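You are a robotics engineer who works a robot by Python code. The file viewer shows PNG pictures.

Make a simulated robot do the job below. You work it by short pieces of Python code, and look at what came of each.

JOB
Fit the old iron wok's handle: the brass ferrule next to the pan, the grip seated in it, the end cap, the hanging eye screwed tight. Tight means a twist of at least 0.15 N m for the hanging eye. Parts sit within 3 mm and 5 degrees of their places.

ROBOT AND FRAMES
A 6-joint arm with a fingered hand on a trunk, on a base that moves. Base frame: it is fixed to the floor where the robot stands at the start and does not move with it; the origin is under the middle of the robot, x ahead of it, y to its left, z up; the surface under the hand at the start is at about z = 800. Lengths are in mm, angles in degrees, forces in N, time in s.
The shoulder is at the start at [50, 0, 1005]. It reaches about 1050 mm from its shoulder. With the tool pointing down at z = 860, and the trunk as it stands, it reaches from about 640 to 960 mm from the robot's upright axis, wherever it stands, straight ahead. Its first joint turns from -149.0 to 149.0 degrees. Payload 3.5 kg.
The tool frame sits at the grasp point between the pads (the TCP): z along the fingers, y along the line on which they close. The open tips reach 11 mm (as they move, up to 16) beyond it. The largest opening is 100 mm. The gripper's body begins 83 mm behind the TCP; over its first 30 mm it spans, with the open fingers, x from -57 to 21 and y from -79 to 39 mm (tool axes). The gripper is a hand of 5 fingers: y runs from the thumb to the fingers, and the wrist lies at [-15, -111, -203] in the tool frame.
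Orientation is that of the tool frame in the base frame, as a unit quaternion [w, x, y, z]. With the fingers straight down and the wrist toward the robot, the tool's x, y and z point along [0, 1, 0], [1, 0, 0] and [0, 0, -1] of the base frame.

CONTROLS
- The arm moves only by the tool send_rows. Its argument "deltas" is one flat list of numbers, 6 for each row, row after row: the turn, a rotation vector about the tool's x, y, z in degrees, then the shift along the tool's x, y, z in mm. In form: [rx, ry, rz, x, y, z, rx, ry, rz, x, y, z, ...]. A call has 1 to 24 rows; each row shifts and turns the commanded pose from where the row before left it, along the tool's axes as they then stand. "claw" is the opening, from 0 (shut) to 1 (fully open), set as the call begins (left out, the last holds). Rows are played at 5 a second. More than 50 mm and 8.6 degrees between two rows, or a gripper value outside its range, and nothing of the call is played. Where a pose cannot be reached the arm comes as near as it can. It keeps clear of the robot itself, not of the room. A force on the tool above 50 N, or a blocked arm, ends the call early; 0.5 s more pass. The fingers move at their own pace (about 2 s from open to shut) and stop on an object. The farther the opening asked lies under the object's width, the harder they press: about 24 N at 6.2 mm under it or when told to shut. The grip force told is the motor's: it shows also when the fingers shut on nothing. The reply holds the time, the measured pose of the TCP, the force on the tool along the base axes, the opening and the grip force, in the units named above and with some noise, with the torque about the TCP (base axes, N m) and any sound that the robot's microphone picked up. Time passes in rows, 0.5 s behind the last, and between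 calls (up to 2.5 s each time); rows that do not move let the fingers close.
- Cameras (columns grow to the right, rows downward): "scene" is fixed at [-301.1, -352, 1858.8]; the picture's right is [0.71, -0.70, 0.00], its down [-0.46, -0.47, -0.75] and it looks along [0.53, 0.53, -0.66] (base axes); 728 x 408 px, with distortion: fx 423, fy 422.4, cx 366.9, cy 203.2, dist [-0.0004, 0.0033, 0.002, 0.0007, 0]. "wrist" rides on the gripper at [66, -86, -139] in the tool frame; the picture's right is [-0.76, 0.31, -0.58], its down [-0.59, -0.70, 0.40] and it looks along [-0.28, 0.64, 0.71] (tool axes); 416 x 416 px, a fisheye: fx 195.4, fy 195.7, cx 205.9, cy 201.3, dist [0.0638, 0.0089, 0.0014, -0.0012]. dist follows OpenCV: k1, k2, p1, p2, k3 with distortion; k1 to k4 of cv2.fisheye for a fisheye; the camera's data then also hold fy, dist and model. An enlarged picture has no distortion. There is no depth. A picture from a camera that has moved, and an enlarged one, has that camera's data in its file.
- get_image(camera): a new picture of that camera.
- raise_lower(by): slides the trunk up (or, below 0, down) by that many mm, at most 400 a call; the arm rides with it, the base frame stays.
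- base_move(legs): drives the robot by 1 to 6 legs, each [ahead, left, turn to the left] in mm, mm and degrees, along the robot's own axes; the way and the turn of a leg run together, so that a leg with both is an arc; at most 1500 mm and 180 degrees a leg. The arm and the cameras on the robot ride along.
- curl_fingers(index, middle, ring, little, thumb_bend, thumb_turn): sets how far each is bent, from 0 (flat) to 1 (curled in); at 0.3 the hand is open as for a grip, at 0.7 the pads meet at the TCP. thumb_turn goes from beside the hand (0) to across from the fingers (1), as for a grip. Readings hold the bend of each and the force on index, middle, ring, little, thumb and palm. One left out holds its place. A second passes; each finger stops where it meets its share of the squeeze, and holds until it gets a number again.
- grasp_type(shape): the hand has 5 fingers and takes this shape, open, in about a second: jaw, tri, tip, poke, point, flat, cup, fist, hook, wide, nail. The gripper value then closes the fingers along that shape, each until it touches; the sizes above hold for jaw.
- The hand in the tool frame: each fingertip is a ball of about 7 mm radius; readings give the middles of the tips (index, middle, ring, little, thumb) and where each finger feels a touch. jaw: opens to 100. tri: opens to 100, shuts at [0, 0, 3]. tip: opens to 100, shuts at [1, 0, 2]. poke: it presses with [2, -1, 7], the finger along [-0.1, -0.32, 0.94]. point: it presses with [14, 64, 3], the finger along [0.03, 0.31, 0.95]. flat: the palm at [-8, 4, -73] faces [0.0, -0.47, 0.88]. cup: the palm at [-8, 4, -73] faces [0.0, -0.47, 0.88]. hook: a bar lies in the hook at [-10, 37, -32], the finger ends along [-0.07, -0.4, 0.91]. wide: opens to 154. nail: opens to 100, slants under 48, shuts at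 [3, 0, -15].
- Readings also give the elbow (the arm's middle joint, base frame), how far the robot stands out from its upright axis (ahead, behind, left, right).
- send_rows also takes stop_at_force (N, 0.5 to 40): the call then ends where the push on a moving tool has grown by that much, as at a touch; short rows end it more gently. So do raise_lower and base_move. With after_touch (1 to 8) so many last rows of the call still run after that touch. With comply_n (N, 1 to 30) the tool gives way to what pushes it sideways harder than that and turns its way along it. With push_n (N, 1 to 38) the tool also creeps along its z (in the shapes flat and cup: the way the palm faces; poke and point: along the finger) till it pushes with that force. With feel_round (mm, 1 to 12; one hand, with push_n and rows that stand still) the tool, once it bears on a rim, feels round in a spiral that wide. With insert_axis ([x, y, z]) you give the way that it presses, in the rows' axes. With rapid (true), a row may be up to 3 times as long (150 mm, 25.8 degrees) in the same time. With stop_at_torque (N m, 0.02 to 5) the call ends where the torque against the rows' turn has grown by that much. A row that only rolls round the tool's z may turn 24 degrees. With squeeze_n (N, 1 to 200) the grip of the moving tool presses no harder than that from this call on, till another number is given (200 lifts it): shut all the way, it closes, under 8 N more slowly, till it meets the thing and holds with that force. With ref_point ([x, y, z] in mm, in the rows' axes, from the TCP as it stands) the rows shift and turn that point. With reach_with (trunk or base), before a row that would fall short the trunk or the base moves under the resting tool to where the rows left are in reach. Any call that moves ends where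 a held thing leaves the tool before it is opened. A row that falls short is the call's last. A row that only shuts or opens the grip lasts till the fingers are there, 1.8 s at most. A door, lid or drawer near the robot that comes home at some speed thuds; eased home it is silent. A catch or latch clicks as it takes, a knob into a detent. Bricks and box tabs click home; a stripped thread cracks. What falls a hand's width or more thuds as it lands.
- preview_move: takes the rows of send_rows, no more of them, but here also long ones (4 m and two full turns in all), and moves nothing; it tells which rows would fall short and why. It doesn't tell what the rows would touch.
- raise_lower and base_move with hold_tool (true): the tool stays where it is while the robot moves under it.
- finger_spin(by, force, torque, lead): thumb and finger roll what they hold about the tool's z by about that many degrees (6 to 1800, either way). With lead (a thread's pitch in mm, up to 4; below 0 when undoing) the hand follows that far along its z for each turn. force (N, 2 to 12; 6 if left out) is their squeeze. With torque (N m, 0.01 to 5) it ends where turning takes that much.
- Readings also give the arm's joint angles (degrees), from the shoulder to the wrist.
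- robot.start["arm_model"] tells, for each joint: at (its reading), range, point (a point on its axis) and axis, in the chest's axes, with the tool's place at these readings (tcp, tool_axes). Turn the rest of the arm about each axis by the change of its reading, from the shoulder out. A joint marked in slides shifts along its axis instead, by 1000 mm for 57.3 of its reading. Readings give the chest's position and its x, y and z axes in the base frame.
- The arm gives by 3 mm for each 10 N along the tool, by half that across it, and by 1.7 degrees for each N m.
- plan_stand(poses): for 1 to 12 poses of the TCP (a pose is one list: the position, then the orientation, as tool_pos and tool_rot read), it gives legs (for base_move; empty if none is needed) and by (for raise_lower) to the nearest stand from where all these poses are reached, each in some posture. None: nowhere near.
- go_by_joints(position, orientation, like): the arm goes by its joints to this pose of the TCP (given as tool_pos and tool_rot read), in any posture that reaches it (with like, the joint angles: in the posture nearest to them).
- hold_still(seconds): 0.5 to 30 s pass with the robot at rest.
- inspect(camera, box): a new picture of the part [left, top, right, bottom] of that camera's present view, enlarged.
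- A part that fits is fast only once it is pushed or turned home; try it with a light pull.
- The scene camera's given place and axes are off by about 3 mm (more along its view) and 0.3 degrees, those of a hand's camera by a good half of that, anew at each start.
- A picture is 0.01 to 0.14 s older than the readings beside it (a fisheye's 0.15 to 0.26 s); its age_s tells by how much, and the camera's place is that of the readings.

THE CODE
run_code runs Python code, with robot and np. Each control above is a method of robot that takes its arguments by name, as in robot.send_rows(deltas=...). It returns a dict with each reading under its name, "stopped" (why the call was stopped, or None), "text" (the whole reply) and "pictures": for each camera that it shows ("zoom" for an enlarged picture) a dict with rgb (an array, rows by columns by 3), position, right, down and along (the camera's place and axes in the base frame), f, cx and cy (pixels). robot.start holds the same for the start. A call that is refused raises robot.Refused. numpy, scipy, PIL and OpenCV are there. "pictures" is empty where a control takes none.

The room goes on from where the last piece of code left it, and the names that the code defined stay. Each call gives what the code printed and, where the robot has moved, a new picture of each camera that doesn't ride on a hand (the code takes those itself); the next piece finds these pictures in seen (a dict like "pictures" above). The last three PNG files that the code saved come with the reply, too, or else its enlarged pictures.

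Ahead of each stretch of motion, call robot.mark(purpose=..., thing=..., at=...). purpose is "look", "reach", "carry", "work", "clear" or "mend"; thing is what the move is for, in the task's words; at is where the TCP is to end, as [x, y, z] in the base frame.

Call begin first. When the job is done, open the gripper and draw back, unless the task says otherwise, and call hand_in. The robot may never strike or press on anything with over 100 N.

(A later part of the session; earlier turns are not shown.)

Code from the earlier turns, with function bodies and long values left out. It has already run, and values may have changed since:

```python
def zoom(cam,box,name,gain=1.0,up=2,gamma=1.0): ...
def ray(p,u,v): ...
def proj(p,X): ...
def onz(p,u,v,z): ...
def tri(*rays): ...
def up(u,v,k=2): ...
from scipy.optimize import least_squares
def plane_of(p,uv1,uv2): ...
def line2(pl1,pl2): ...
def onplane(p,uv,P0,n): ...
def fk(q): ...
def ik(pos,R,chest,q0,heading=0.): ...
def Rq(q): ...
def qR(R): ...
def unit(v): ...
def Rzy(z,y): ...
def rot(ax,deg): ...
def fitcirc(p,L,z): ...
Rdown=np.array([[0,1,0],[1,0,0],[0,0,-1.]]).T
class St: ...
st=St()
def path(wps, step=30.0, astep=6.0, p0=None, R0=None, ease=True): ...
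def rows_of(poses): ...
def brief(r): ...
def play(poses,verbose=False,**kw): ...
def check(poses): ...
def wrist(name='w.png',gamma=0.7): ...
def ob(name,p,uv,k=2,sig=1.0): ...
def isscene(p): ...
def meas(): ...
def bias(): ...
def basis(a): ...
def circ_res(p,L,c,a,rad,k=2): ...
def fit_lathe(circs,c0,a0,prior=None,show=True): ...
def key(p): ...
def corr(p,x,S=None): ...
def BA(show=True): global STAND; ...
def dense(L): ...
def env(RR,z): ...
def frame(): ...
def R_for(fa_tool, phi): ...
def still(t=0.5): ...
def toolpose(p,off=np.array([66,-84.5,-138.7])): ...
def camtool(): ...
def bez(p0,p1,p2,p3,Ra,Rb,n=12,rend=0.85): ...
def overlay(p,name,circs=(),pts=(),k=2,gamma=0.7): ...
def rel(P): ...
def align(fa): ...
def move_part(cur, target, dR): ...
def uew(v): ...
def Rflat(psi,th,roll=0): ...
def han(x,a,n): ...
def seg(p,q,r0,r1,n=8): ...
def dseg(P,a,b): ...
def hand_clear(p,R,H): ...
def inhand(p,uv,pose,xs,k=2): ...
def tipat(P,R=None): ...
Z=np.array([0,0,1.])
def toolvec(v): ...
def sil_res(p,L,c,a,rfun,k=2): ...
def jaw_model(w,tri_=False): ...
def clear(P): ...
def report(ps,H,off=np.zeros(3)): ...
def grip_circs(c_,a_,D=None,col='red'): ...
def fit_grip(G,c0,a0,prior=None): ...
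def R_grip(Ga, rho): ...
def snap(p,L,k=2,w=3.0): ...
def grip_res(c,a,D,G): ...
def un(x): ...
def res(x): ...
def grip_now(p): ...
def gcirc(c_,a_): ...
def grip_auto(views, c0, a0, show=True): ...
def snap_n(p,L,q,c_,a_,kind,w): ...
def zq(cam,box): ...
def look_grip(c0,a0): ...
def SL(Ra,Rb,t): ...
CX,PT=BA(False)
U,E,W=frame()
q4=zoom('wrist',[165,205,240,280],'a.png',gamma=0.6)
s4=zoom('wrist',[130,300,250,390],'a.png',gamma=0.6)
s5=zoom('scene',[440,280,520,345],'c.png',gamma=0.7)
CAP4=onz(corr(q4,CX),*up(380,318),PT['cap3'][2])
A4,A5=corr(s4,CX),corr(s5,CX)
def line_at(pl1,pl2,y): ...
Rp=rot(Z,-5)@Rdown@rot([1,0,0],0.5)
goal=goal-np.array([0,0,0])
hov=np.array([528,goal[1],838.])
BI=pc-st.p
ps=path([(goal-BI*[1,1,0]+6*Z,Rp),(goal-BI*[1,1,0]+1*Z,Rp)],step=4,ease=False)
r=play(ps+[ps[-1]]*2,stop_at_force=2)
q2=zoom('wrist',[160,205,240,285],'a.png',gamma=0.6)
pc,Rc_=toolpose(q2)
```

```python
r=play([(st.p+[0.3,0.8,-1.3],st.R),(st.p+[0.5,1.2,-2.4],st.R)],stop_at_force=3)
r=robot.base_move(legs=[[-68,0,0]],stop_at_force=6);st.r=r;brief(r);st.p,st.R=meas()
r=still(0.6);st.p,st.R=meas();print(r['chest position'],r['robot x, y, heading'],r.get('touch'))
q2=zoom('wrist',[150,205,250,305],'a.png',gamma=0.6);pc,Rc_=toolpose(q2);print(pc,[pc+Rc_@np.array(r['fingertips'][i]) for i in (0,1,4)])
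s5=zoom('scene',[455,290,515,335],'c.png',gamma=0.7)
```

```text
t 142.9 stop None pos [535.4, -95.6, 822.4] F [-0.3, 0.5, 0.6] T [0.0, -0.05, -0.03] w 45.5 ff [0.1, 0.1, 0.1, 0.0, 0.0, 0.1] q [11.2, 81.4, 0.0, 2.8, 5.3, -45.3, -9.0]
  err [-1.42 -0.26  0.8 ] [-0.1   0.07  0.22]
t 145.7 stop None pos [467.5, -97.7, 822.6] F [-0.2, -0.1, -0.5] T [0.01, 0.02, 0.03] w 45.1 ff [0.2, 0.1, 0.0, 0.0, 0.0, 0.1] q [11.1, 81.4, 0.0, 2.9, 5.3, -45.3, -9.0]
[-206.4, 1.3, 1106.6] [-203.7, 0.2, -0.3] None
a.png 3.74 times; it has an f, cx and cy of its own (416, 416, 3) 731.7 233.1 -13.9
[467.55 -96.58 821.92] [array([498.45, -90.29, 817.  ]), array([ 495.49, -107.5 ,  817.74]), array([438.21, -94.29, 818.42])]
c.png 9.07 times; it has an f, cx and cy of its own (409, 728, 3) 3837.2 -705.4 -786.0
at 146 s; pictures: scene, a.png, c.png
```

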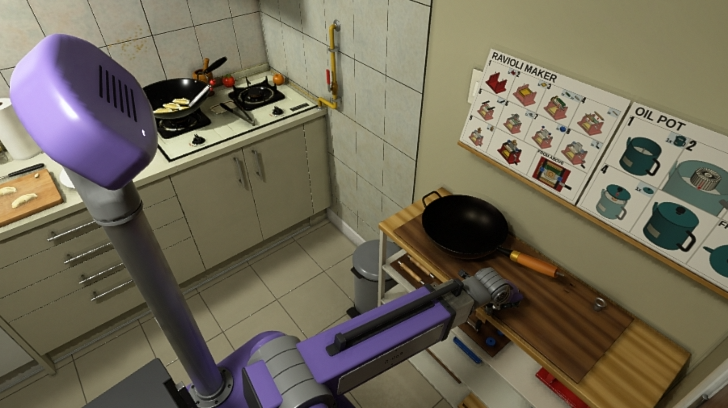

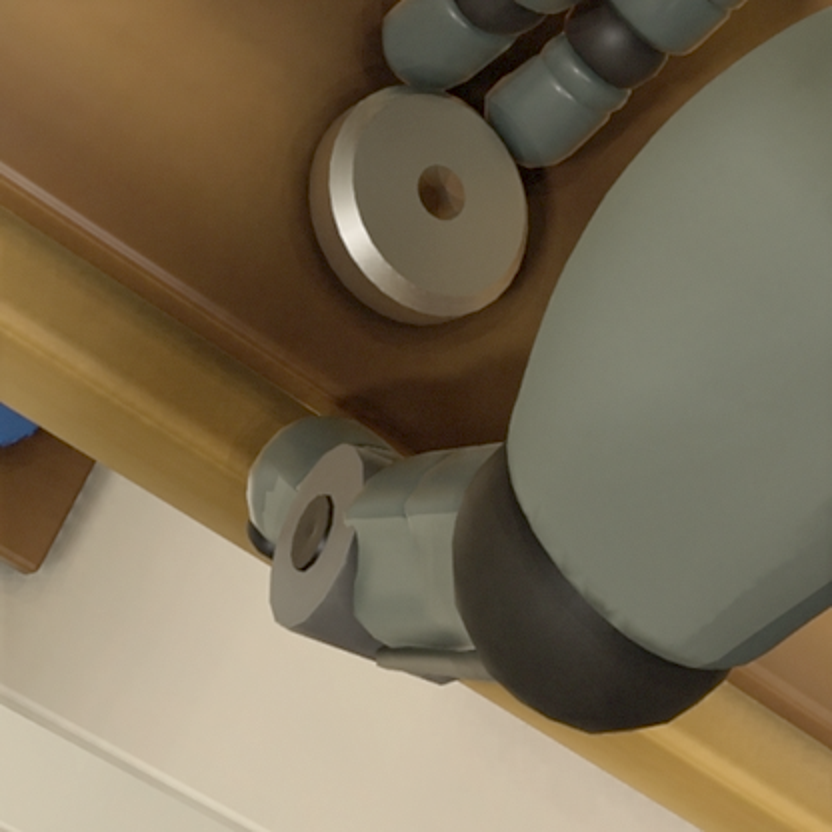

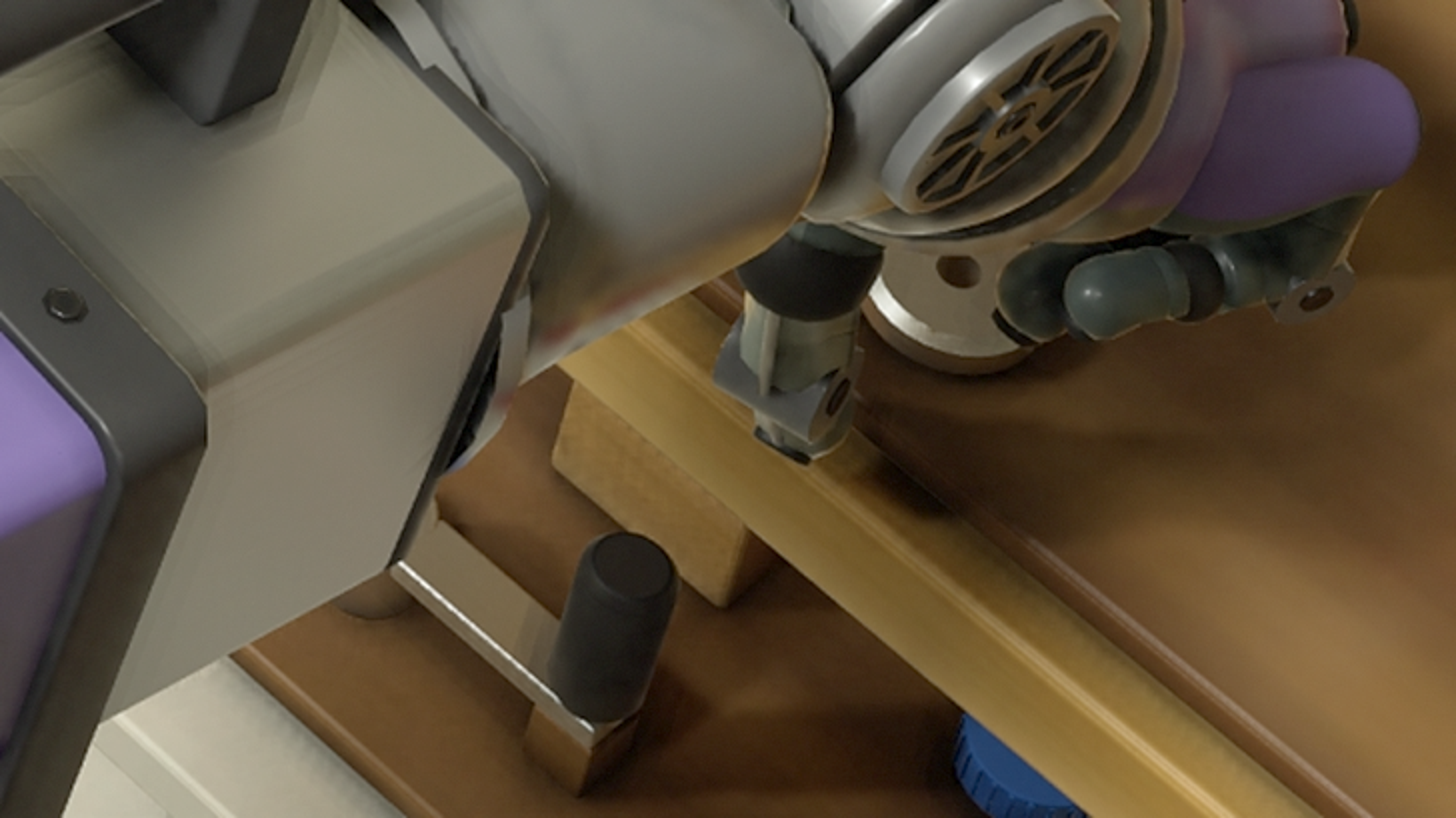

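```python
CAP5=onz(corr(q2,CX),*up(441,192),PT['cap3'][2]);print(CAP5,onz(corr(s5,CX),*up(958,268),PT['cap3'][2]),onz(corr(q2,CX),*up(3,178),810),onz(corr(q2,CX),*up(330,398),810))
BI=pc-st.p
Rp2=rot(Z,-5)@Rdown@rot([1,0,0],-7.5);print('thumb dz',(Rp2@np.array([0,-23,3]))[2],'finger dz',(Rp2@np.array([0,16,4.4]))[2])
goal=np.array([464.6,CAP5[1]+1.0,819.7])
print(ik(goal,Rp2,np.array(st.r['chest position']),st.r['joint angles'])[0])
ps=path([(goal-BI+0.6*Z,Rp2)],step=3,astep=2.5,ease=False)+[(goal-BI,Rp2)]
r=play(ps,stop_at_force=3)
pc,Rc_=camtool();print(pc,[pc+Rc_@np.array(r['fingertips'][i]) for i in (0,1,4)])
```

```text
[478.24 -95.83 817.89] [478.4  -96.12 817.89] [455.7  -48.19 810.  ] [451.11 -93.85 810.  ]
thumb dz -5.976437005182619 finger dz -2.2739383145239414
[ 11.59  78.47   0.     1.38   8.17 -34.45 -11.46]
t 147.8 stop None pos [464.9, -94.9, 820.7] F [0.6, -0.2, 0.0] T [0.0, -0.01, 0.02] w 45.1 ff [0.1, 0.1, 0.0, 0.0, 0.1, 0.1] q [11.3, 78.6, 0.0, 1.3, 8.3, -34.6, -11.6]
  err [-0.15  0.94  0.62] [-0.    0.03  0.13]
[463.9 -93.9 820. ] [array([495.18, -87.62, 819.38]), array([ 492.14, -104.83,  819.88]), array([435.33, -91.67, 812.4 ])]
at 148 s; pictures: scene
```

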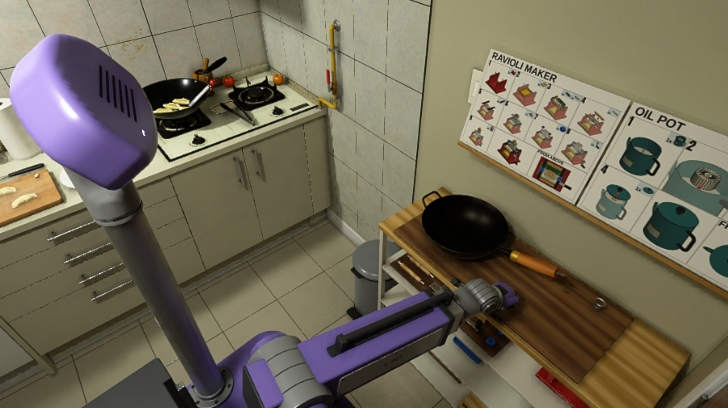

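```python
r=play([(st.p-0.3*Z,st.R)]*4+[(st.p-0.6*Z,st.R)]*4,claw=0.0,squeeze_n=8,verbose=True)
r=still(0.6);print(r['finger forces'],r['fingertips'],r.get('touch'),r['mean force'])
q2=zoom('wrist',[165,210,235,280],'a.png',gamma=0.6);pc,Rc_=toolpose(q2);print(pc,[pc+Rc_@np.array(r['fingertips'][i]) for i in (0,1,4)])
```

```text
time: 150.6
tool_pos: [464.6, -95.2, 820.3]
tool_rot: [0.048, 0.735, 0.675, 0.044]
wrist_force: [0.5, 0.3, 1.2]
mean force: [0.06, 0.04, 0.84]
torque: [0.0, -0.01, 0.0]
grip_width: 20.6
finger_force: 8.3
shape: tri
bend: [0.62, 0.62, 1.0, 1.0, 0.6, 1.0]
finger forces: [4.9, 3.5, 0.0, 0.0, 7.4, 0.1]
fingertips: [[9.1, 16.3, 3.3], [-7.8, 17.6, 4.1], [-23.4, -20.0, -54.0], [-32.1, -17.5, -62.4], [0.1, -20.6, 2.9]]
touch: [[7.5, 11.5, 5.0], [-7.6, 13.6, 4.9], -, -, [-1.4, -14.6, 4.2]]
joint angles: [11.4, 78.6, 0.0, 1.3, 8.3, -34.5, -11.6]
elbow: [231.0, -80.8, 1027.6]
joints allow a turn about the tool's z of: [170.0, -160.0]
trunk travel left (down, up): [-602.0, 108.0]
robot x, y, heading: [-203.7, 0.2, -0.3]
stands out: [720.0, 313.0, 310.0, 310.0]
chest position: [-206.5, 1.4, 1106.6]
chest axes: [[1.0, -0.0034, -0.0006], [0.0034, 1.0, -0.0004], [0.0006, 0.0004, 1.0]]
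  err [-0.45  0.64  0.82] [-0.    0.03  0.13]
[4.9, 3.4, 0.0, 0.1, 7.5, 0.0] [[9.1, 16.3, 3.3], [-7.8, 17.6, 4.1], [-23.9, -18.5, -54.8], [-32.1, -17.5, -62.4], [0.1, -20.6, 2.9]] [[7.2, 11.2, 3.3], [-6.8, 13.1, 5.1], None, None, [-1.2, -14.7, 4.0]] [-0.05, -0.17, 0.63]
a.png 5.58 times; it has an f, cx and cy of its own (416, 416, 3) 1090.4 243.2 -48.4
[463.72 -94.22 819.63] [array([481.03, -86.56, 818.49]), array([ 480.98, -103.52,  817.86]), array([443.76, -92.42, 814.06])]
at 151 s; pictures: scene, a.png
```

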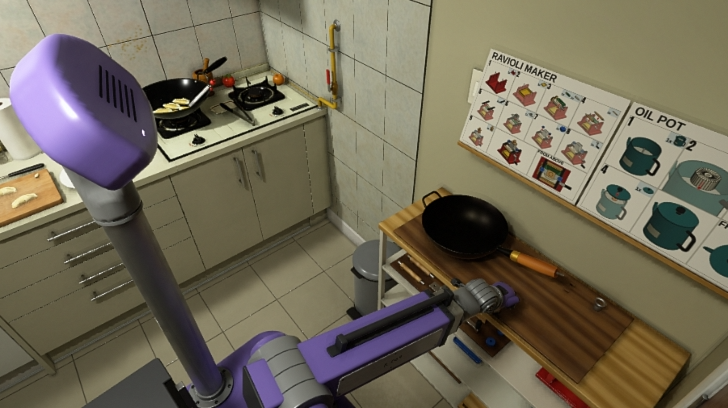

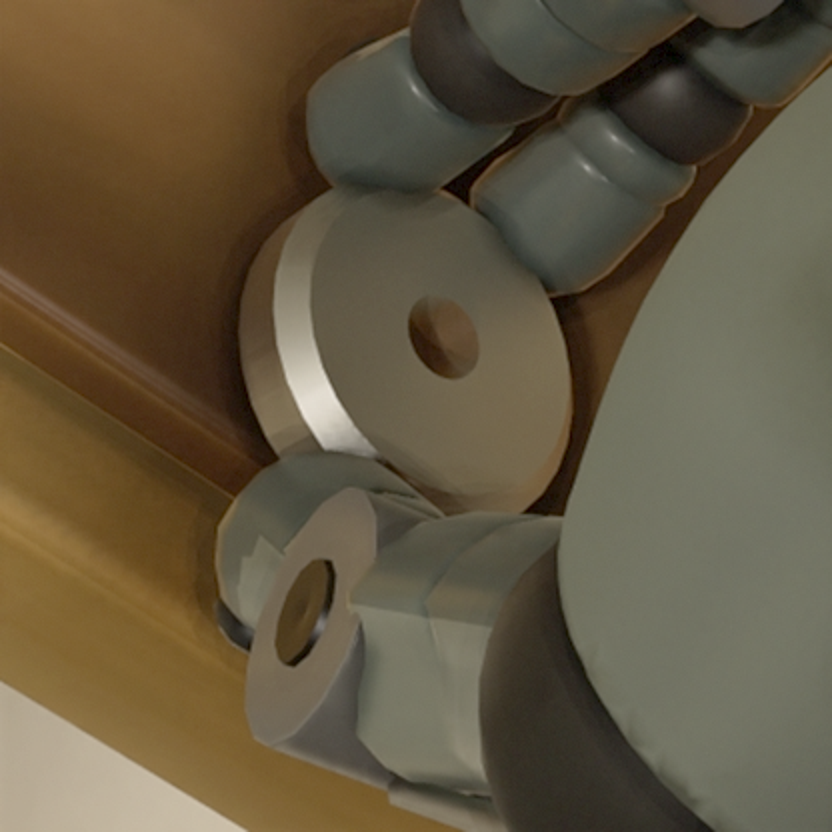

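```python
robot.mark(purpose='carry',thing='end cap',at=[float(v) for v in PT['tip2']+8*U])
r=play([(st.p+np.array(d),st.R) for d in ([0,0,1.5],[0,0,4],[2,0,7],[8,-2,10],[16,-5,12],[20,-7,13],[20,-7,13],[20,-7,13],[20,-7,13])],verbose=True)
q3=zoom('wrist',[165,210,235,280],'a.png',gamma=0.6)
r=still(1.0);print(r['finger forces'],r['fingertips'],r.get('touch'),r['mean force'])
q4=zoom('wrist',[165,210,235,280],'b.png',gamma=0.6)
```

```text
time: 152.9
tool_pos: [479.4, -99.3, 830.3]
tool_rot: [0.048, 0.735, 0.675, 0.044]
wrist_force: [-0.6, -0.4, 0.5]
torque: [0.03, -0.01, 0.02]
grip_width: 6.9
finger_force: 0.1
shape: tri
bend: [0.66, 0.67, 0.93, 0.96, 0.68, 1.0]
finger forces: [0.0, 0.0, 0.1, 0.0, 0.9, 0.1]
fingertips: [[8.2, 12.9, 2.8], [-8.8, 10.2, 4.3], [-24.3, -16.1, -41.1], [-33.1, -16.3, -49.0], [-0.5, -10.6, 3.0]]
touch: [-, -, -, -, [-2.8, -12.4, 11.4]]
joint angles: [11.5, 80.1, 0.0, 2.0, 8.2, -36.1, -11.5]
elbow: [243.4, -83.5, 1034.6]
joints allow a turn about the tool's z of: [170.0, -160.0]
trunk travel left (down, up): [-602.0, 108.0]
robot x, y, heading: [-203.7, 0.2, -0.3]
stands out: [728.0, 313.0, 310.0, 310.0]
chest position: [-206.4, 1.3, 1106.6]
chest axes: [[1.0, -0.0034, -0.0006], [0.0034, 1.0, -0.0004], [0.0006, 0.0004, 1.0]]
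stopped in row 7: the held thing left the tool; the commanded pose is now the measured one
  err [-5.65  3.54 -2.18] [-0.    0.03  0.13]
a.png 5.58 times; it has an f, cx and cy of its own (416, 416, 3) 1090.4 243.2 -48.4
[0.1, 0.0, 0.0, 0.1, 0.1, 0.1] [[8.2, 3.5, 0.4], [-7.9, 1.1, 2.7], [-23.9, -17.3, -44.4], [-31.8, -16.8, -53.1], [0.6, -5.6, 1.2]] None [0.1, 0.09, -0.15]
b.png 5.58 times; it has an f, cx and cy of its own (416, 416, 3) 1090.4 243.2 -48.4
at 154 s; pictures: scene, a.png, b.png
```

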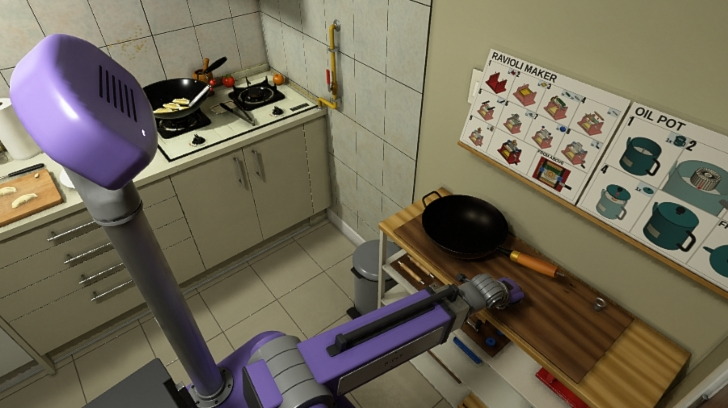

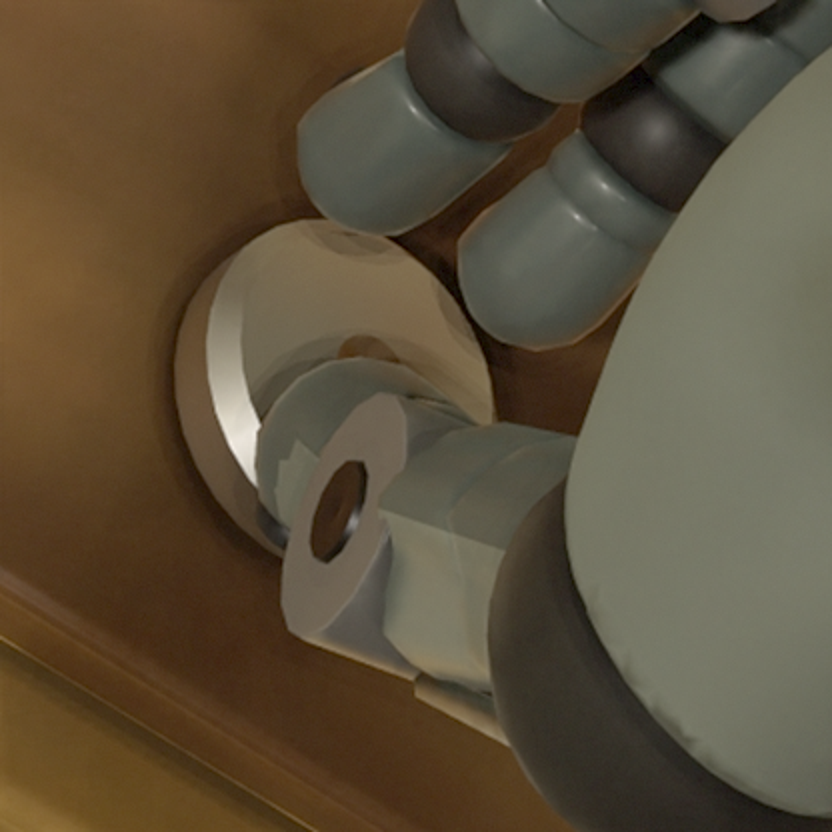

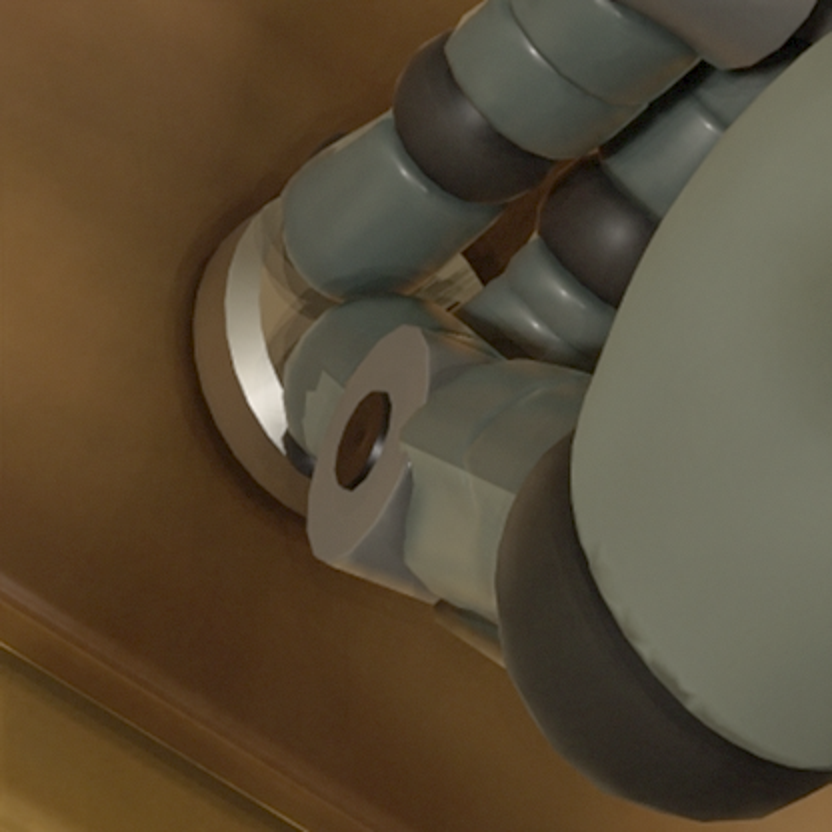

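```python
def fit_flat(p,circs,c0):
    f=least_squares(lambda x:sum([circ_res(corr(p,CX),L,np.r_[x,c0[2]-dz],Z,rad) for L,dz,rad in circs],[]),c0[:2]);return np.r_[f.x,c0[2]],np.sqrt(np.mean(f.fun**2))
CAP6,e=fit_flat(q4,[([(240,235),(226,290),(232,350),(255,410),(280,450)],2.1,15),([(268,215),(259,280),(268,345)],0,12.9),([(196,310),(205,390),(240,455),(290,505)],7.4,15)],np.array([474,-96,PT['cap3'][2]]))
pc,Rc_=toolpose(q4);print(CAP6,e,Rc_.T@(CAP6-pc))
s6=zoom('scene',[555,355,615,400],'c.png',gamma=0.7)
s7=zoom('wrist',[235,335,305,400],'a.png',gamma=0.7);W13=wrist()
```

```text
[ 485.78 -100.31  817.89] 2.3824009114616262 [-0.76  5.92 14.4 ]
c.png 9.09 times; it has an f, cx and cy of its own (409, 728, 3) 3844.2 -1611.8 -1374.4
a.png 2.76 times; it has an f, cx and cy of its own (416, 416, 3) 539.0 -48.3 -424.2
at 154 s; pictures: c.png, a.png, w.png
```

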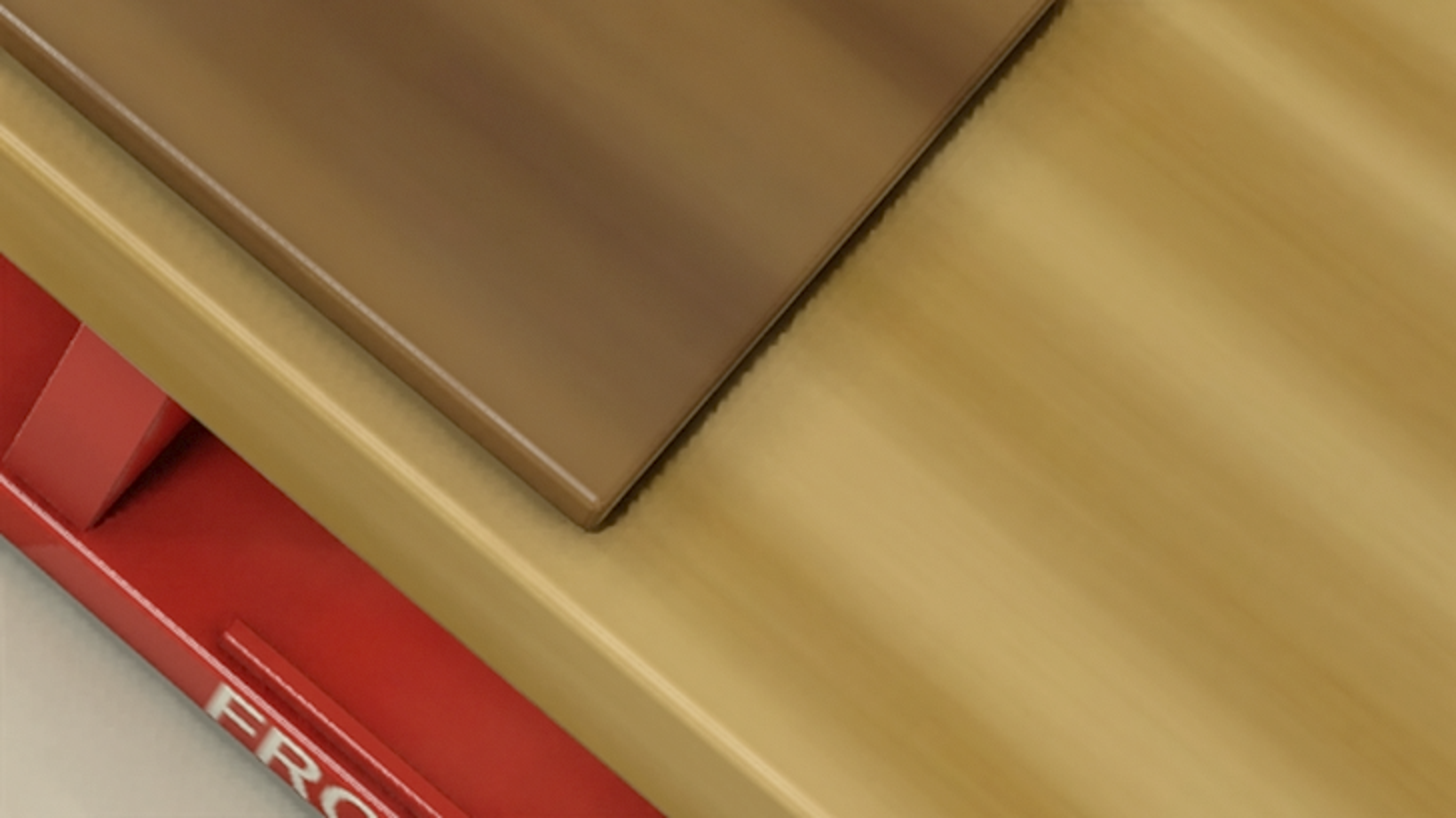

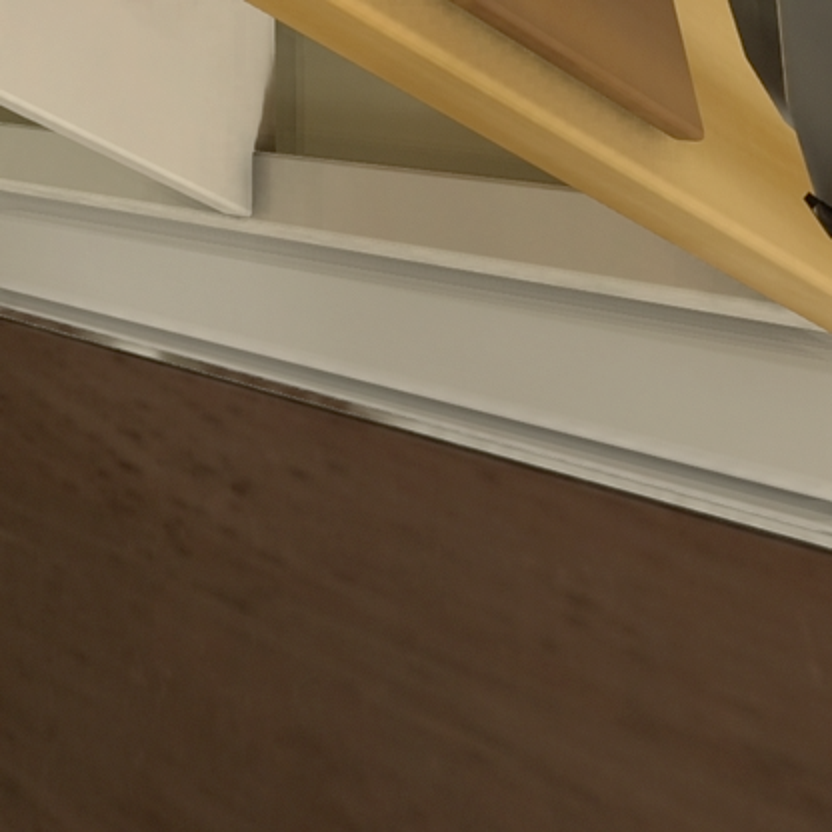

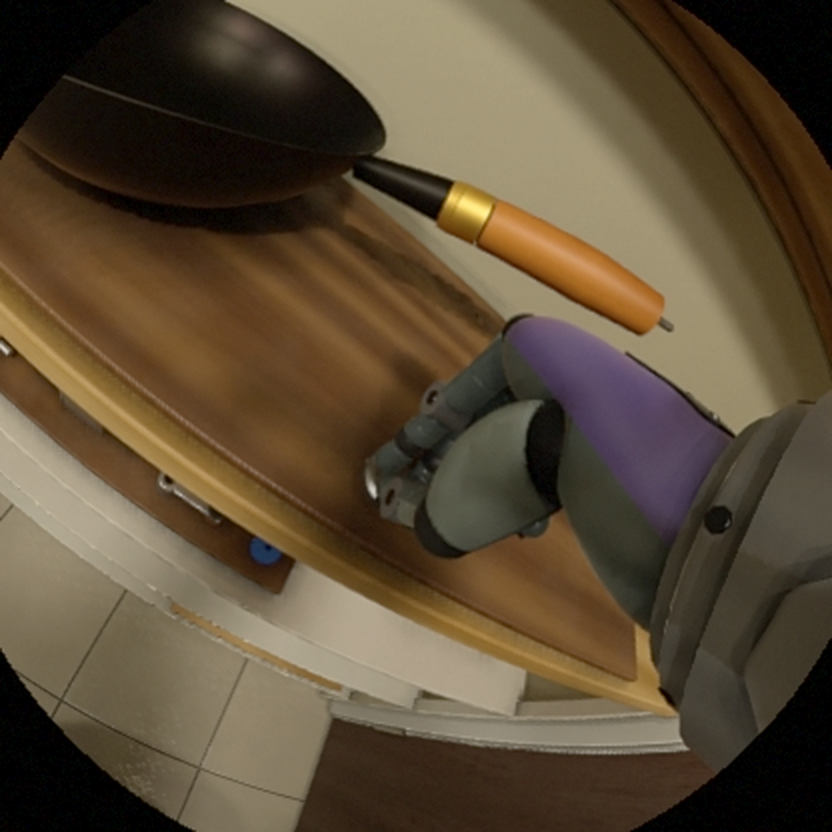

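```python
A6=corr(s6,CX)
COR=onz(A6,*up(599,506),809.7);e_a=onz(A6,*up(5,15),809.7);e_b=onz(A6,*up(1050,3),809.7);print(COR,e_a,e_b,tri(ray(A6,*up(599,506)),ray(corr(s7,CX),*up(700,134))))
UU=unit([0.9957,-0.093,0]);VV=np.cross(Z,UU)
print('edge check',(np.array([452.2,-90,810])-COR)@UU,(e_b-COR)@VV)
def uv(P): return np.array([(P-COR)@UU,(P-COR)@VV])
st.p,st.R=meas();BI=pc-st.p
R0_=rot(Z,-5)@Rdown@rot([0,1,0],-4)@rot([1,0,0],1);print([ (R0_@np.array(t))[2].round(1) for t in np.array(st.r['fingertips'])[[0,1,4]]])
start=np.r_[CAP6[:2]+3*VV[:2]+0.5*UU[:2],PT['cap3'][2]+11.0]-BI
via=COR+16*UU+45*VV
robot.mark(purpose='mend',thing='end cap',at=[float(v) for v in np.r_[(COR+8*UU+6*VV)[:2],828]])
r=play([(st.p+[2,1,2.5],SL(st.R,R0_,0.5)),(start+2*Z,R0_),(start,R0_)],stop_at_force=4)
r=play([(st.p,st.R)]*4,push_n=6);print(r.get('touch'),r['fingertips'],r['mean force'])
q5=zoom('wrist',[165,210,235,280],'a.png',gamma=0.6)
```

```text
[ 427.04 -364.63  809.7 ] [ 435.72 -270.37  809.7 ] [ 547.02 -376.7   809.7 ] (array([ 427.56, -364.63,  808.84]), [0.06462986497667424, 0.06462986497637278])
edge check -0.4880579393957089 -0.8674234659322547
[np.float64(-1.0), np.float64(-2.2), np.float64(-1.1)]
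time: 155.8
tool_pos: [488.2, -97.1, 830.3]
tool_rot: [0.017, 0.738, 0.674, -0.031]
wrist_force: [-0.3, 0.0, -0.3]
torque: [0.01, -0.01, 0.0]
grip_width: 0.0
finger_force: 7.7
shape: tri
bend: [0.71, 0.72, 1.0, 1.0, 0.71, 1.0]
finger forces: [0.1, 0.1, 0.1, 0.0, 0.0, 0.1]
fingertips: [[8.2, 3.5, 0.4], [-9.7, 1.5, 3.2], [-23.1, -19.0, -54.5], [-32.7, -17.6, -63.1], [0.4, -5.1, 0.8]]
joint angles: [9.3, 82.6, 0.0, 3.9, -0.9, -46.3, -5.3]
elbow: [281.0, -72.3, 1049.3]
joints allow a turn about the tool's z of: [140.0, -140.0]
trunk travel left (down, up): [-602.0, 108.0]
robot x, y, heading: [-203.7, 0.2, -0.3]
stands out: [738.0, 313.0, 310.0, 310.0]
chest position: [-206.3, 1.4, 1106.5]
chest axes: [[1.0, -0.0034, -0.0007], [0.0034, 1.0, -0.0004], [0.0007, 0.0004, 1.0]]
stopped in row 3: the force on the tool changed by as much as was asked; the commanded pose now lies on the row's line, as far along as the tool got
  err [0.17 0.68 2.6 ] [ 0.06 -0.05 -0.15]
t 156.7 stop None pos [488.4, -97.1, 829.7] F [-0.2, -1.1, 7.4] T [0.02, 0.01, -0.01] w 0.0 ff [0.0, 0.0, 0.0, 0.0, 12.3, 0.0] q [9.2, 82.5, 0.0, 3.9, -0.9, -46.1, -5.2]
  err [ 0.2  0.  -0.6] [-0.01 -0.16  0.01]
[None, None, None, None, [1.4, -4.6, 5.2]] [[8.2, 3.5, 0.4], [-9.7, 1.5, 3.2], [-23.1, -19.0, -54.5], [-32.7, -17.6, -63.1], [0.4, -5.1, 0.8]] [-0.1, -0.27, 4.97]
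a.png 5.58 times; it has an f, cx and cy of its own (416, 416, 3) 1090.4 243.2 -48.4
at 157 s; pictures: scene, a.png
```

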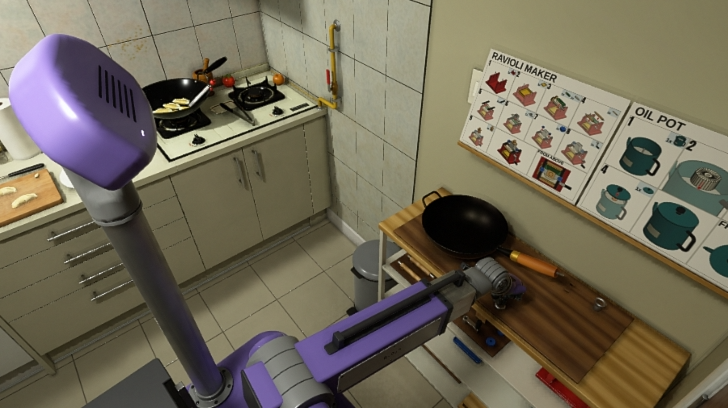

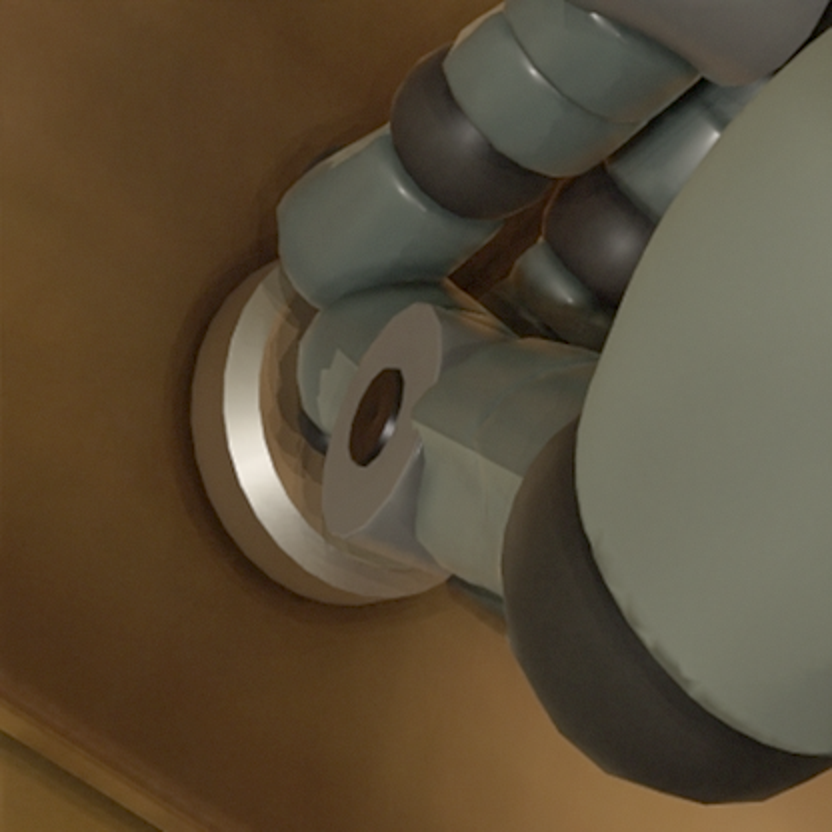

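```python
def fitcap(p,c0,arcs): return fit_flat(p,arcs,c0)
cp,e=fit_flat(q5,[([(240,305),(223,380),(228,460),(265,530),(330,585)],2.1,15),([(275,320),(258,390),(272,470),(315,535)],0,12.9),([(205,340),(192,420),(215,510),(270,578),(350,604)],7.4,15)],CAP6)
pc,Rc_=toolpose(q5);Ct=Rc_.T@(cp-pc);print(cp,uv(cp),e,Ct)
st.p,st.R=meas();BI=pc-st.p
TH=np.array([0.6,-5.5,10.])
def pose_thumb(P,yaw): R=rot(Z,yaw+5)@R0_;return (np.r_[(P-R@TH-BI)[:2],st.p[2]],R)
th0=pc+Rc_@TH;print('thumb uv',uv(th0))
ps=path([pose_thumb(COR+22*UU+40*VV,-48)],step=12.2,astep=4)
check(ps)
r=play(ps,push_n=5);print(r.get('touch'))
q5=zoom('wrist',[150,205,250,305],'a.png',gamma=0.6);s6=zoom('scene',[545,340,615,392],'c.png',gamma=0.7)
```

```text
[ 486.69 -101.51  817.89] [ 34.92 267.52] 1.2061692908245603 [-3.75 -0.89 14.04]
thumb uv [ 30.35 272.13]
25 rows; qmin [  9.37  82.42   0.     3.99 -20.84 -52.28  -4.7 ] qmax [ 24.74  83.12   0.     6.98  -1.16 -46.08  29.94] ok True
t 161.9 stop None pos [457.1, -328.5, 820.6] F [0.5, 1.1, 4.0] T [0.02, -0.02, -0.03] w 0.0 ff [0.0, 0.1, 0.1, 0.0, 9.6, 0.0] q [24.8, 82.4, 0.0, 6.9, -20.4, -51.4, 29.4]
  err [-0.06 -0.38 -9.1 ] [ 0.24 -0.11  0.17]
[None, None, None, None, [2.7, -3.1, 5.0]]
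a.png 3.74 times; it has an f, cx and cy of its own (416, 416, 3) 731.7 233.1 -13.9
c.png 7.86 times; it has an f, cx and cy of its own (409, 728, 3) 3324.9 -1305.8 -1071.3
at 162 s; pictures: scene, a.png, c.png
```

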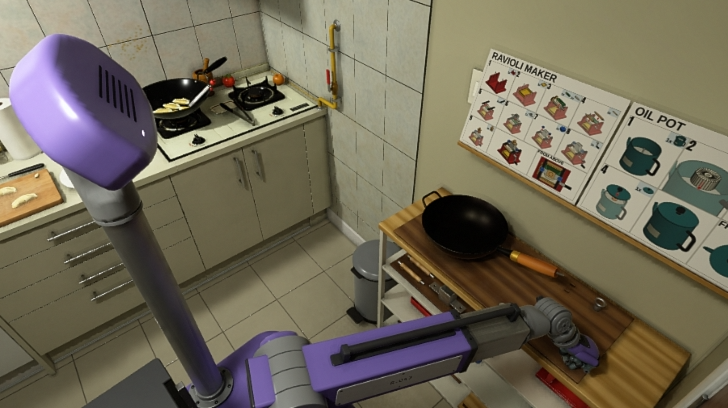

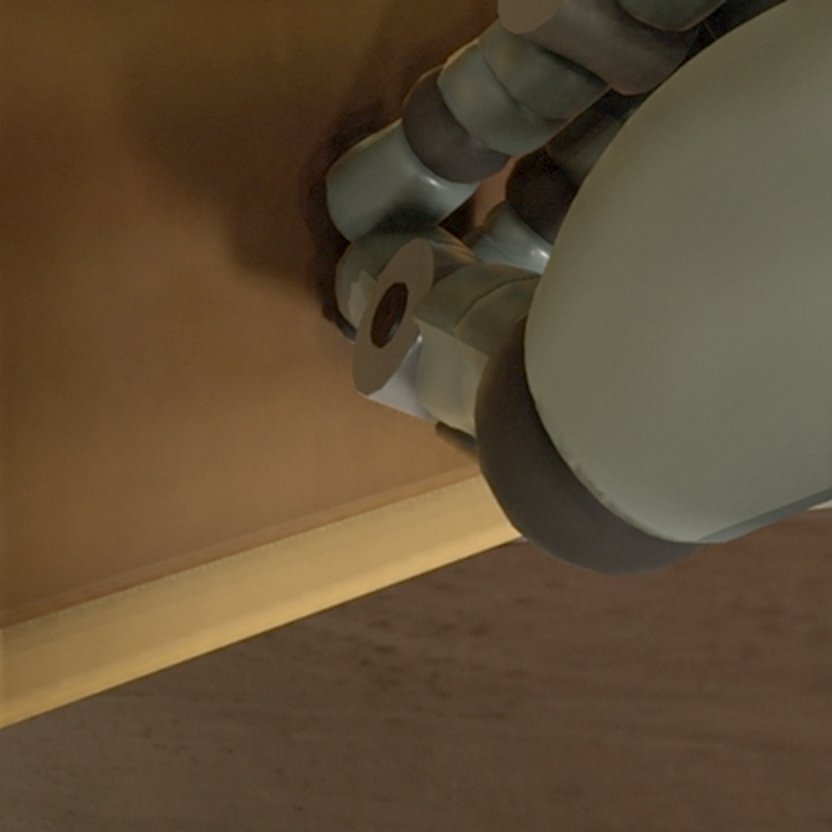

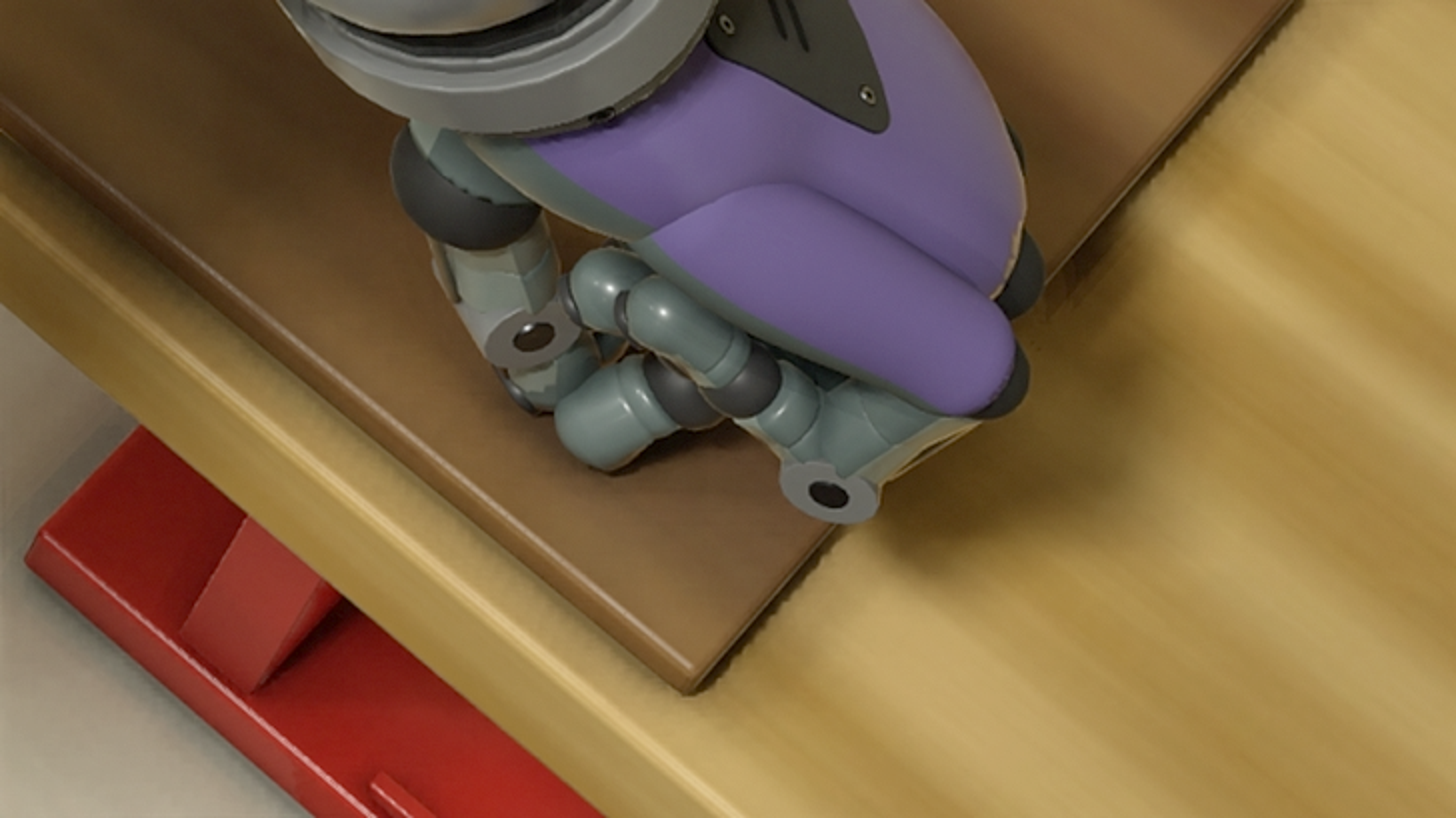

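```python
W14=wrist()
s8=zoom('scene',[470,280,590,370],'c.png',gamma=0.7)
```

```text
c.png 4.54 times; it has an f, cx and cy of its own (409, 728, 3) 1922.1 -375.5 -347.9
at 162 s; pictures: w.png, c.png
```

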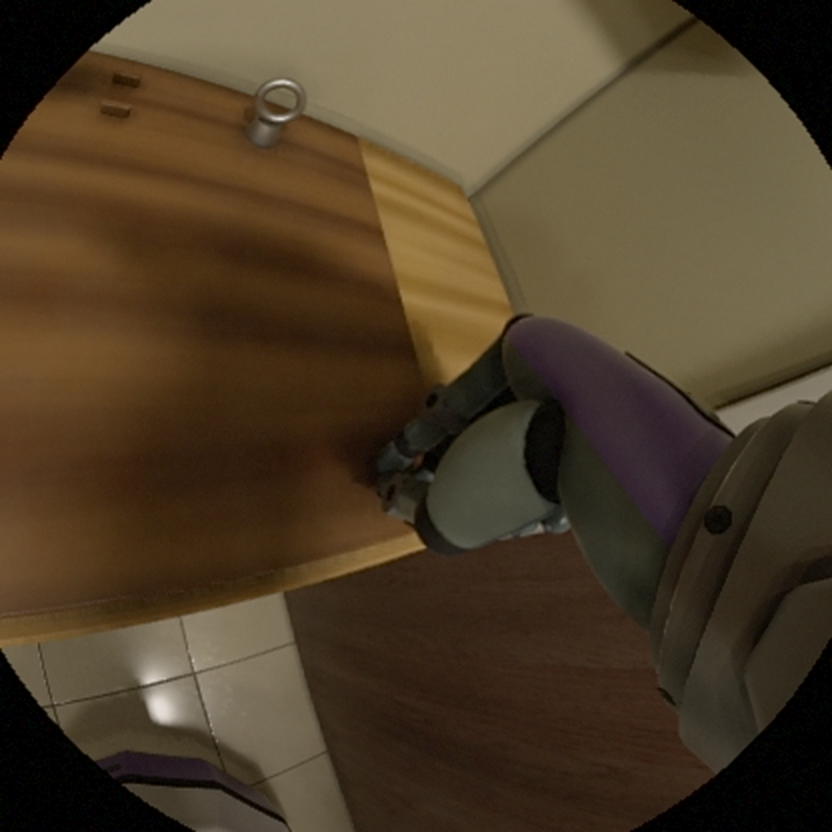

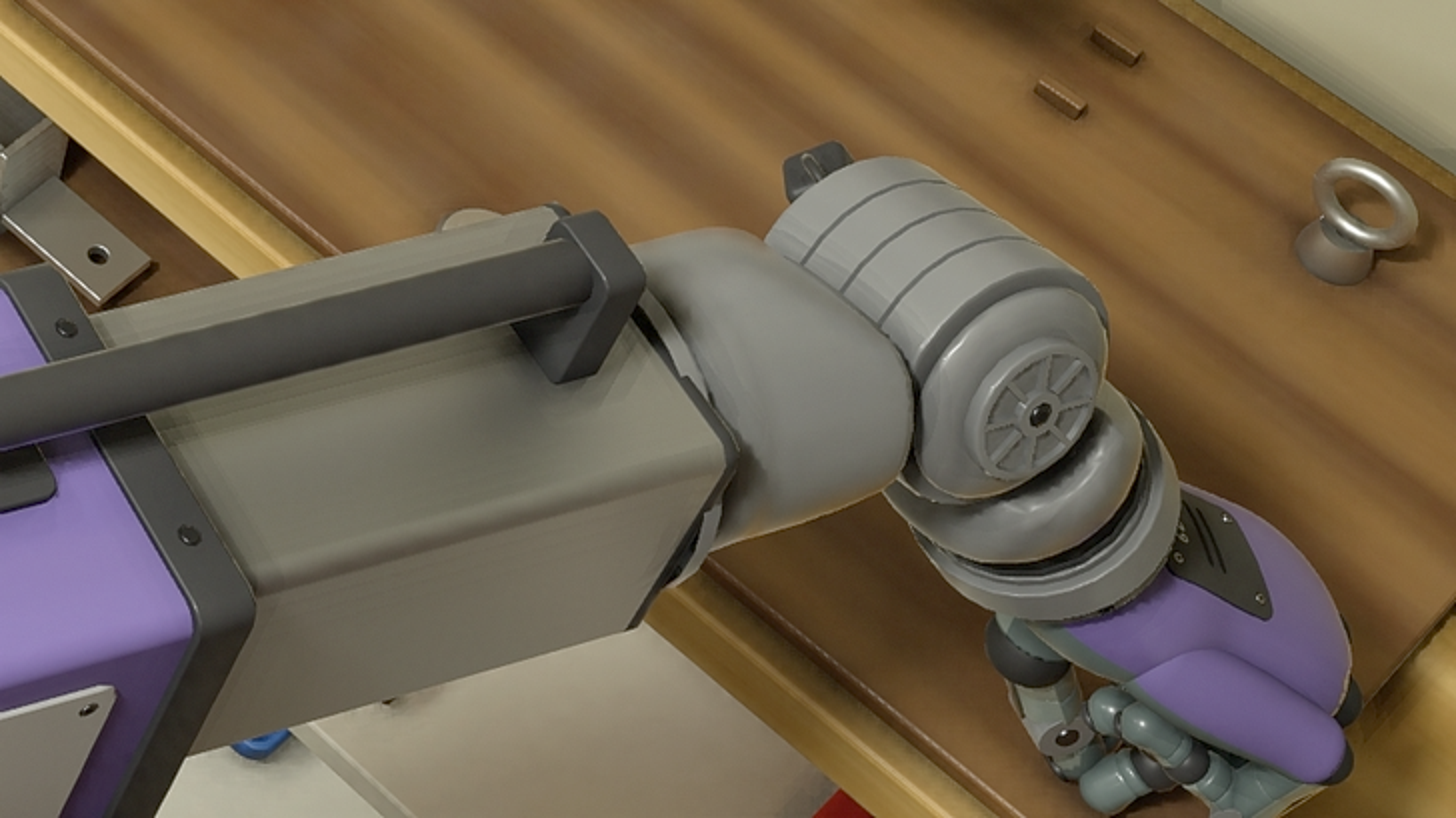

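```python
s9=zoom('scene',[497,295,525,315],'c.png',gamma=0.7)
print(onz(corr(s8,CX),*up(472,209),817))
```

```text
c.png 15.82 times; it has an f, cx and cy of its own (409, 728, 3) 6691.3 -1911.4 -1403.7
[ 493.11 -100.45  817.  ]
at 162 s; pictures: c.png
```

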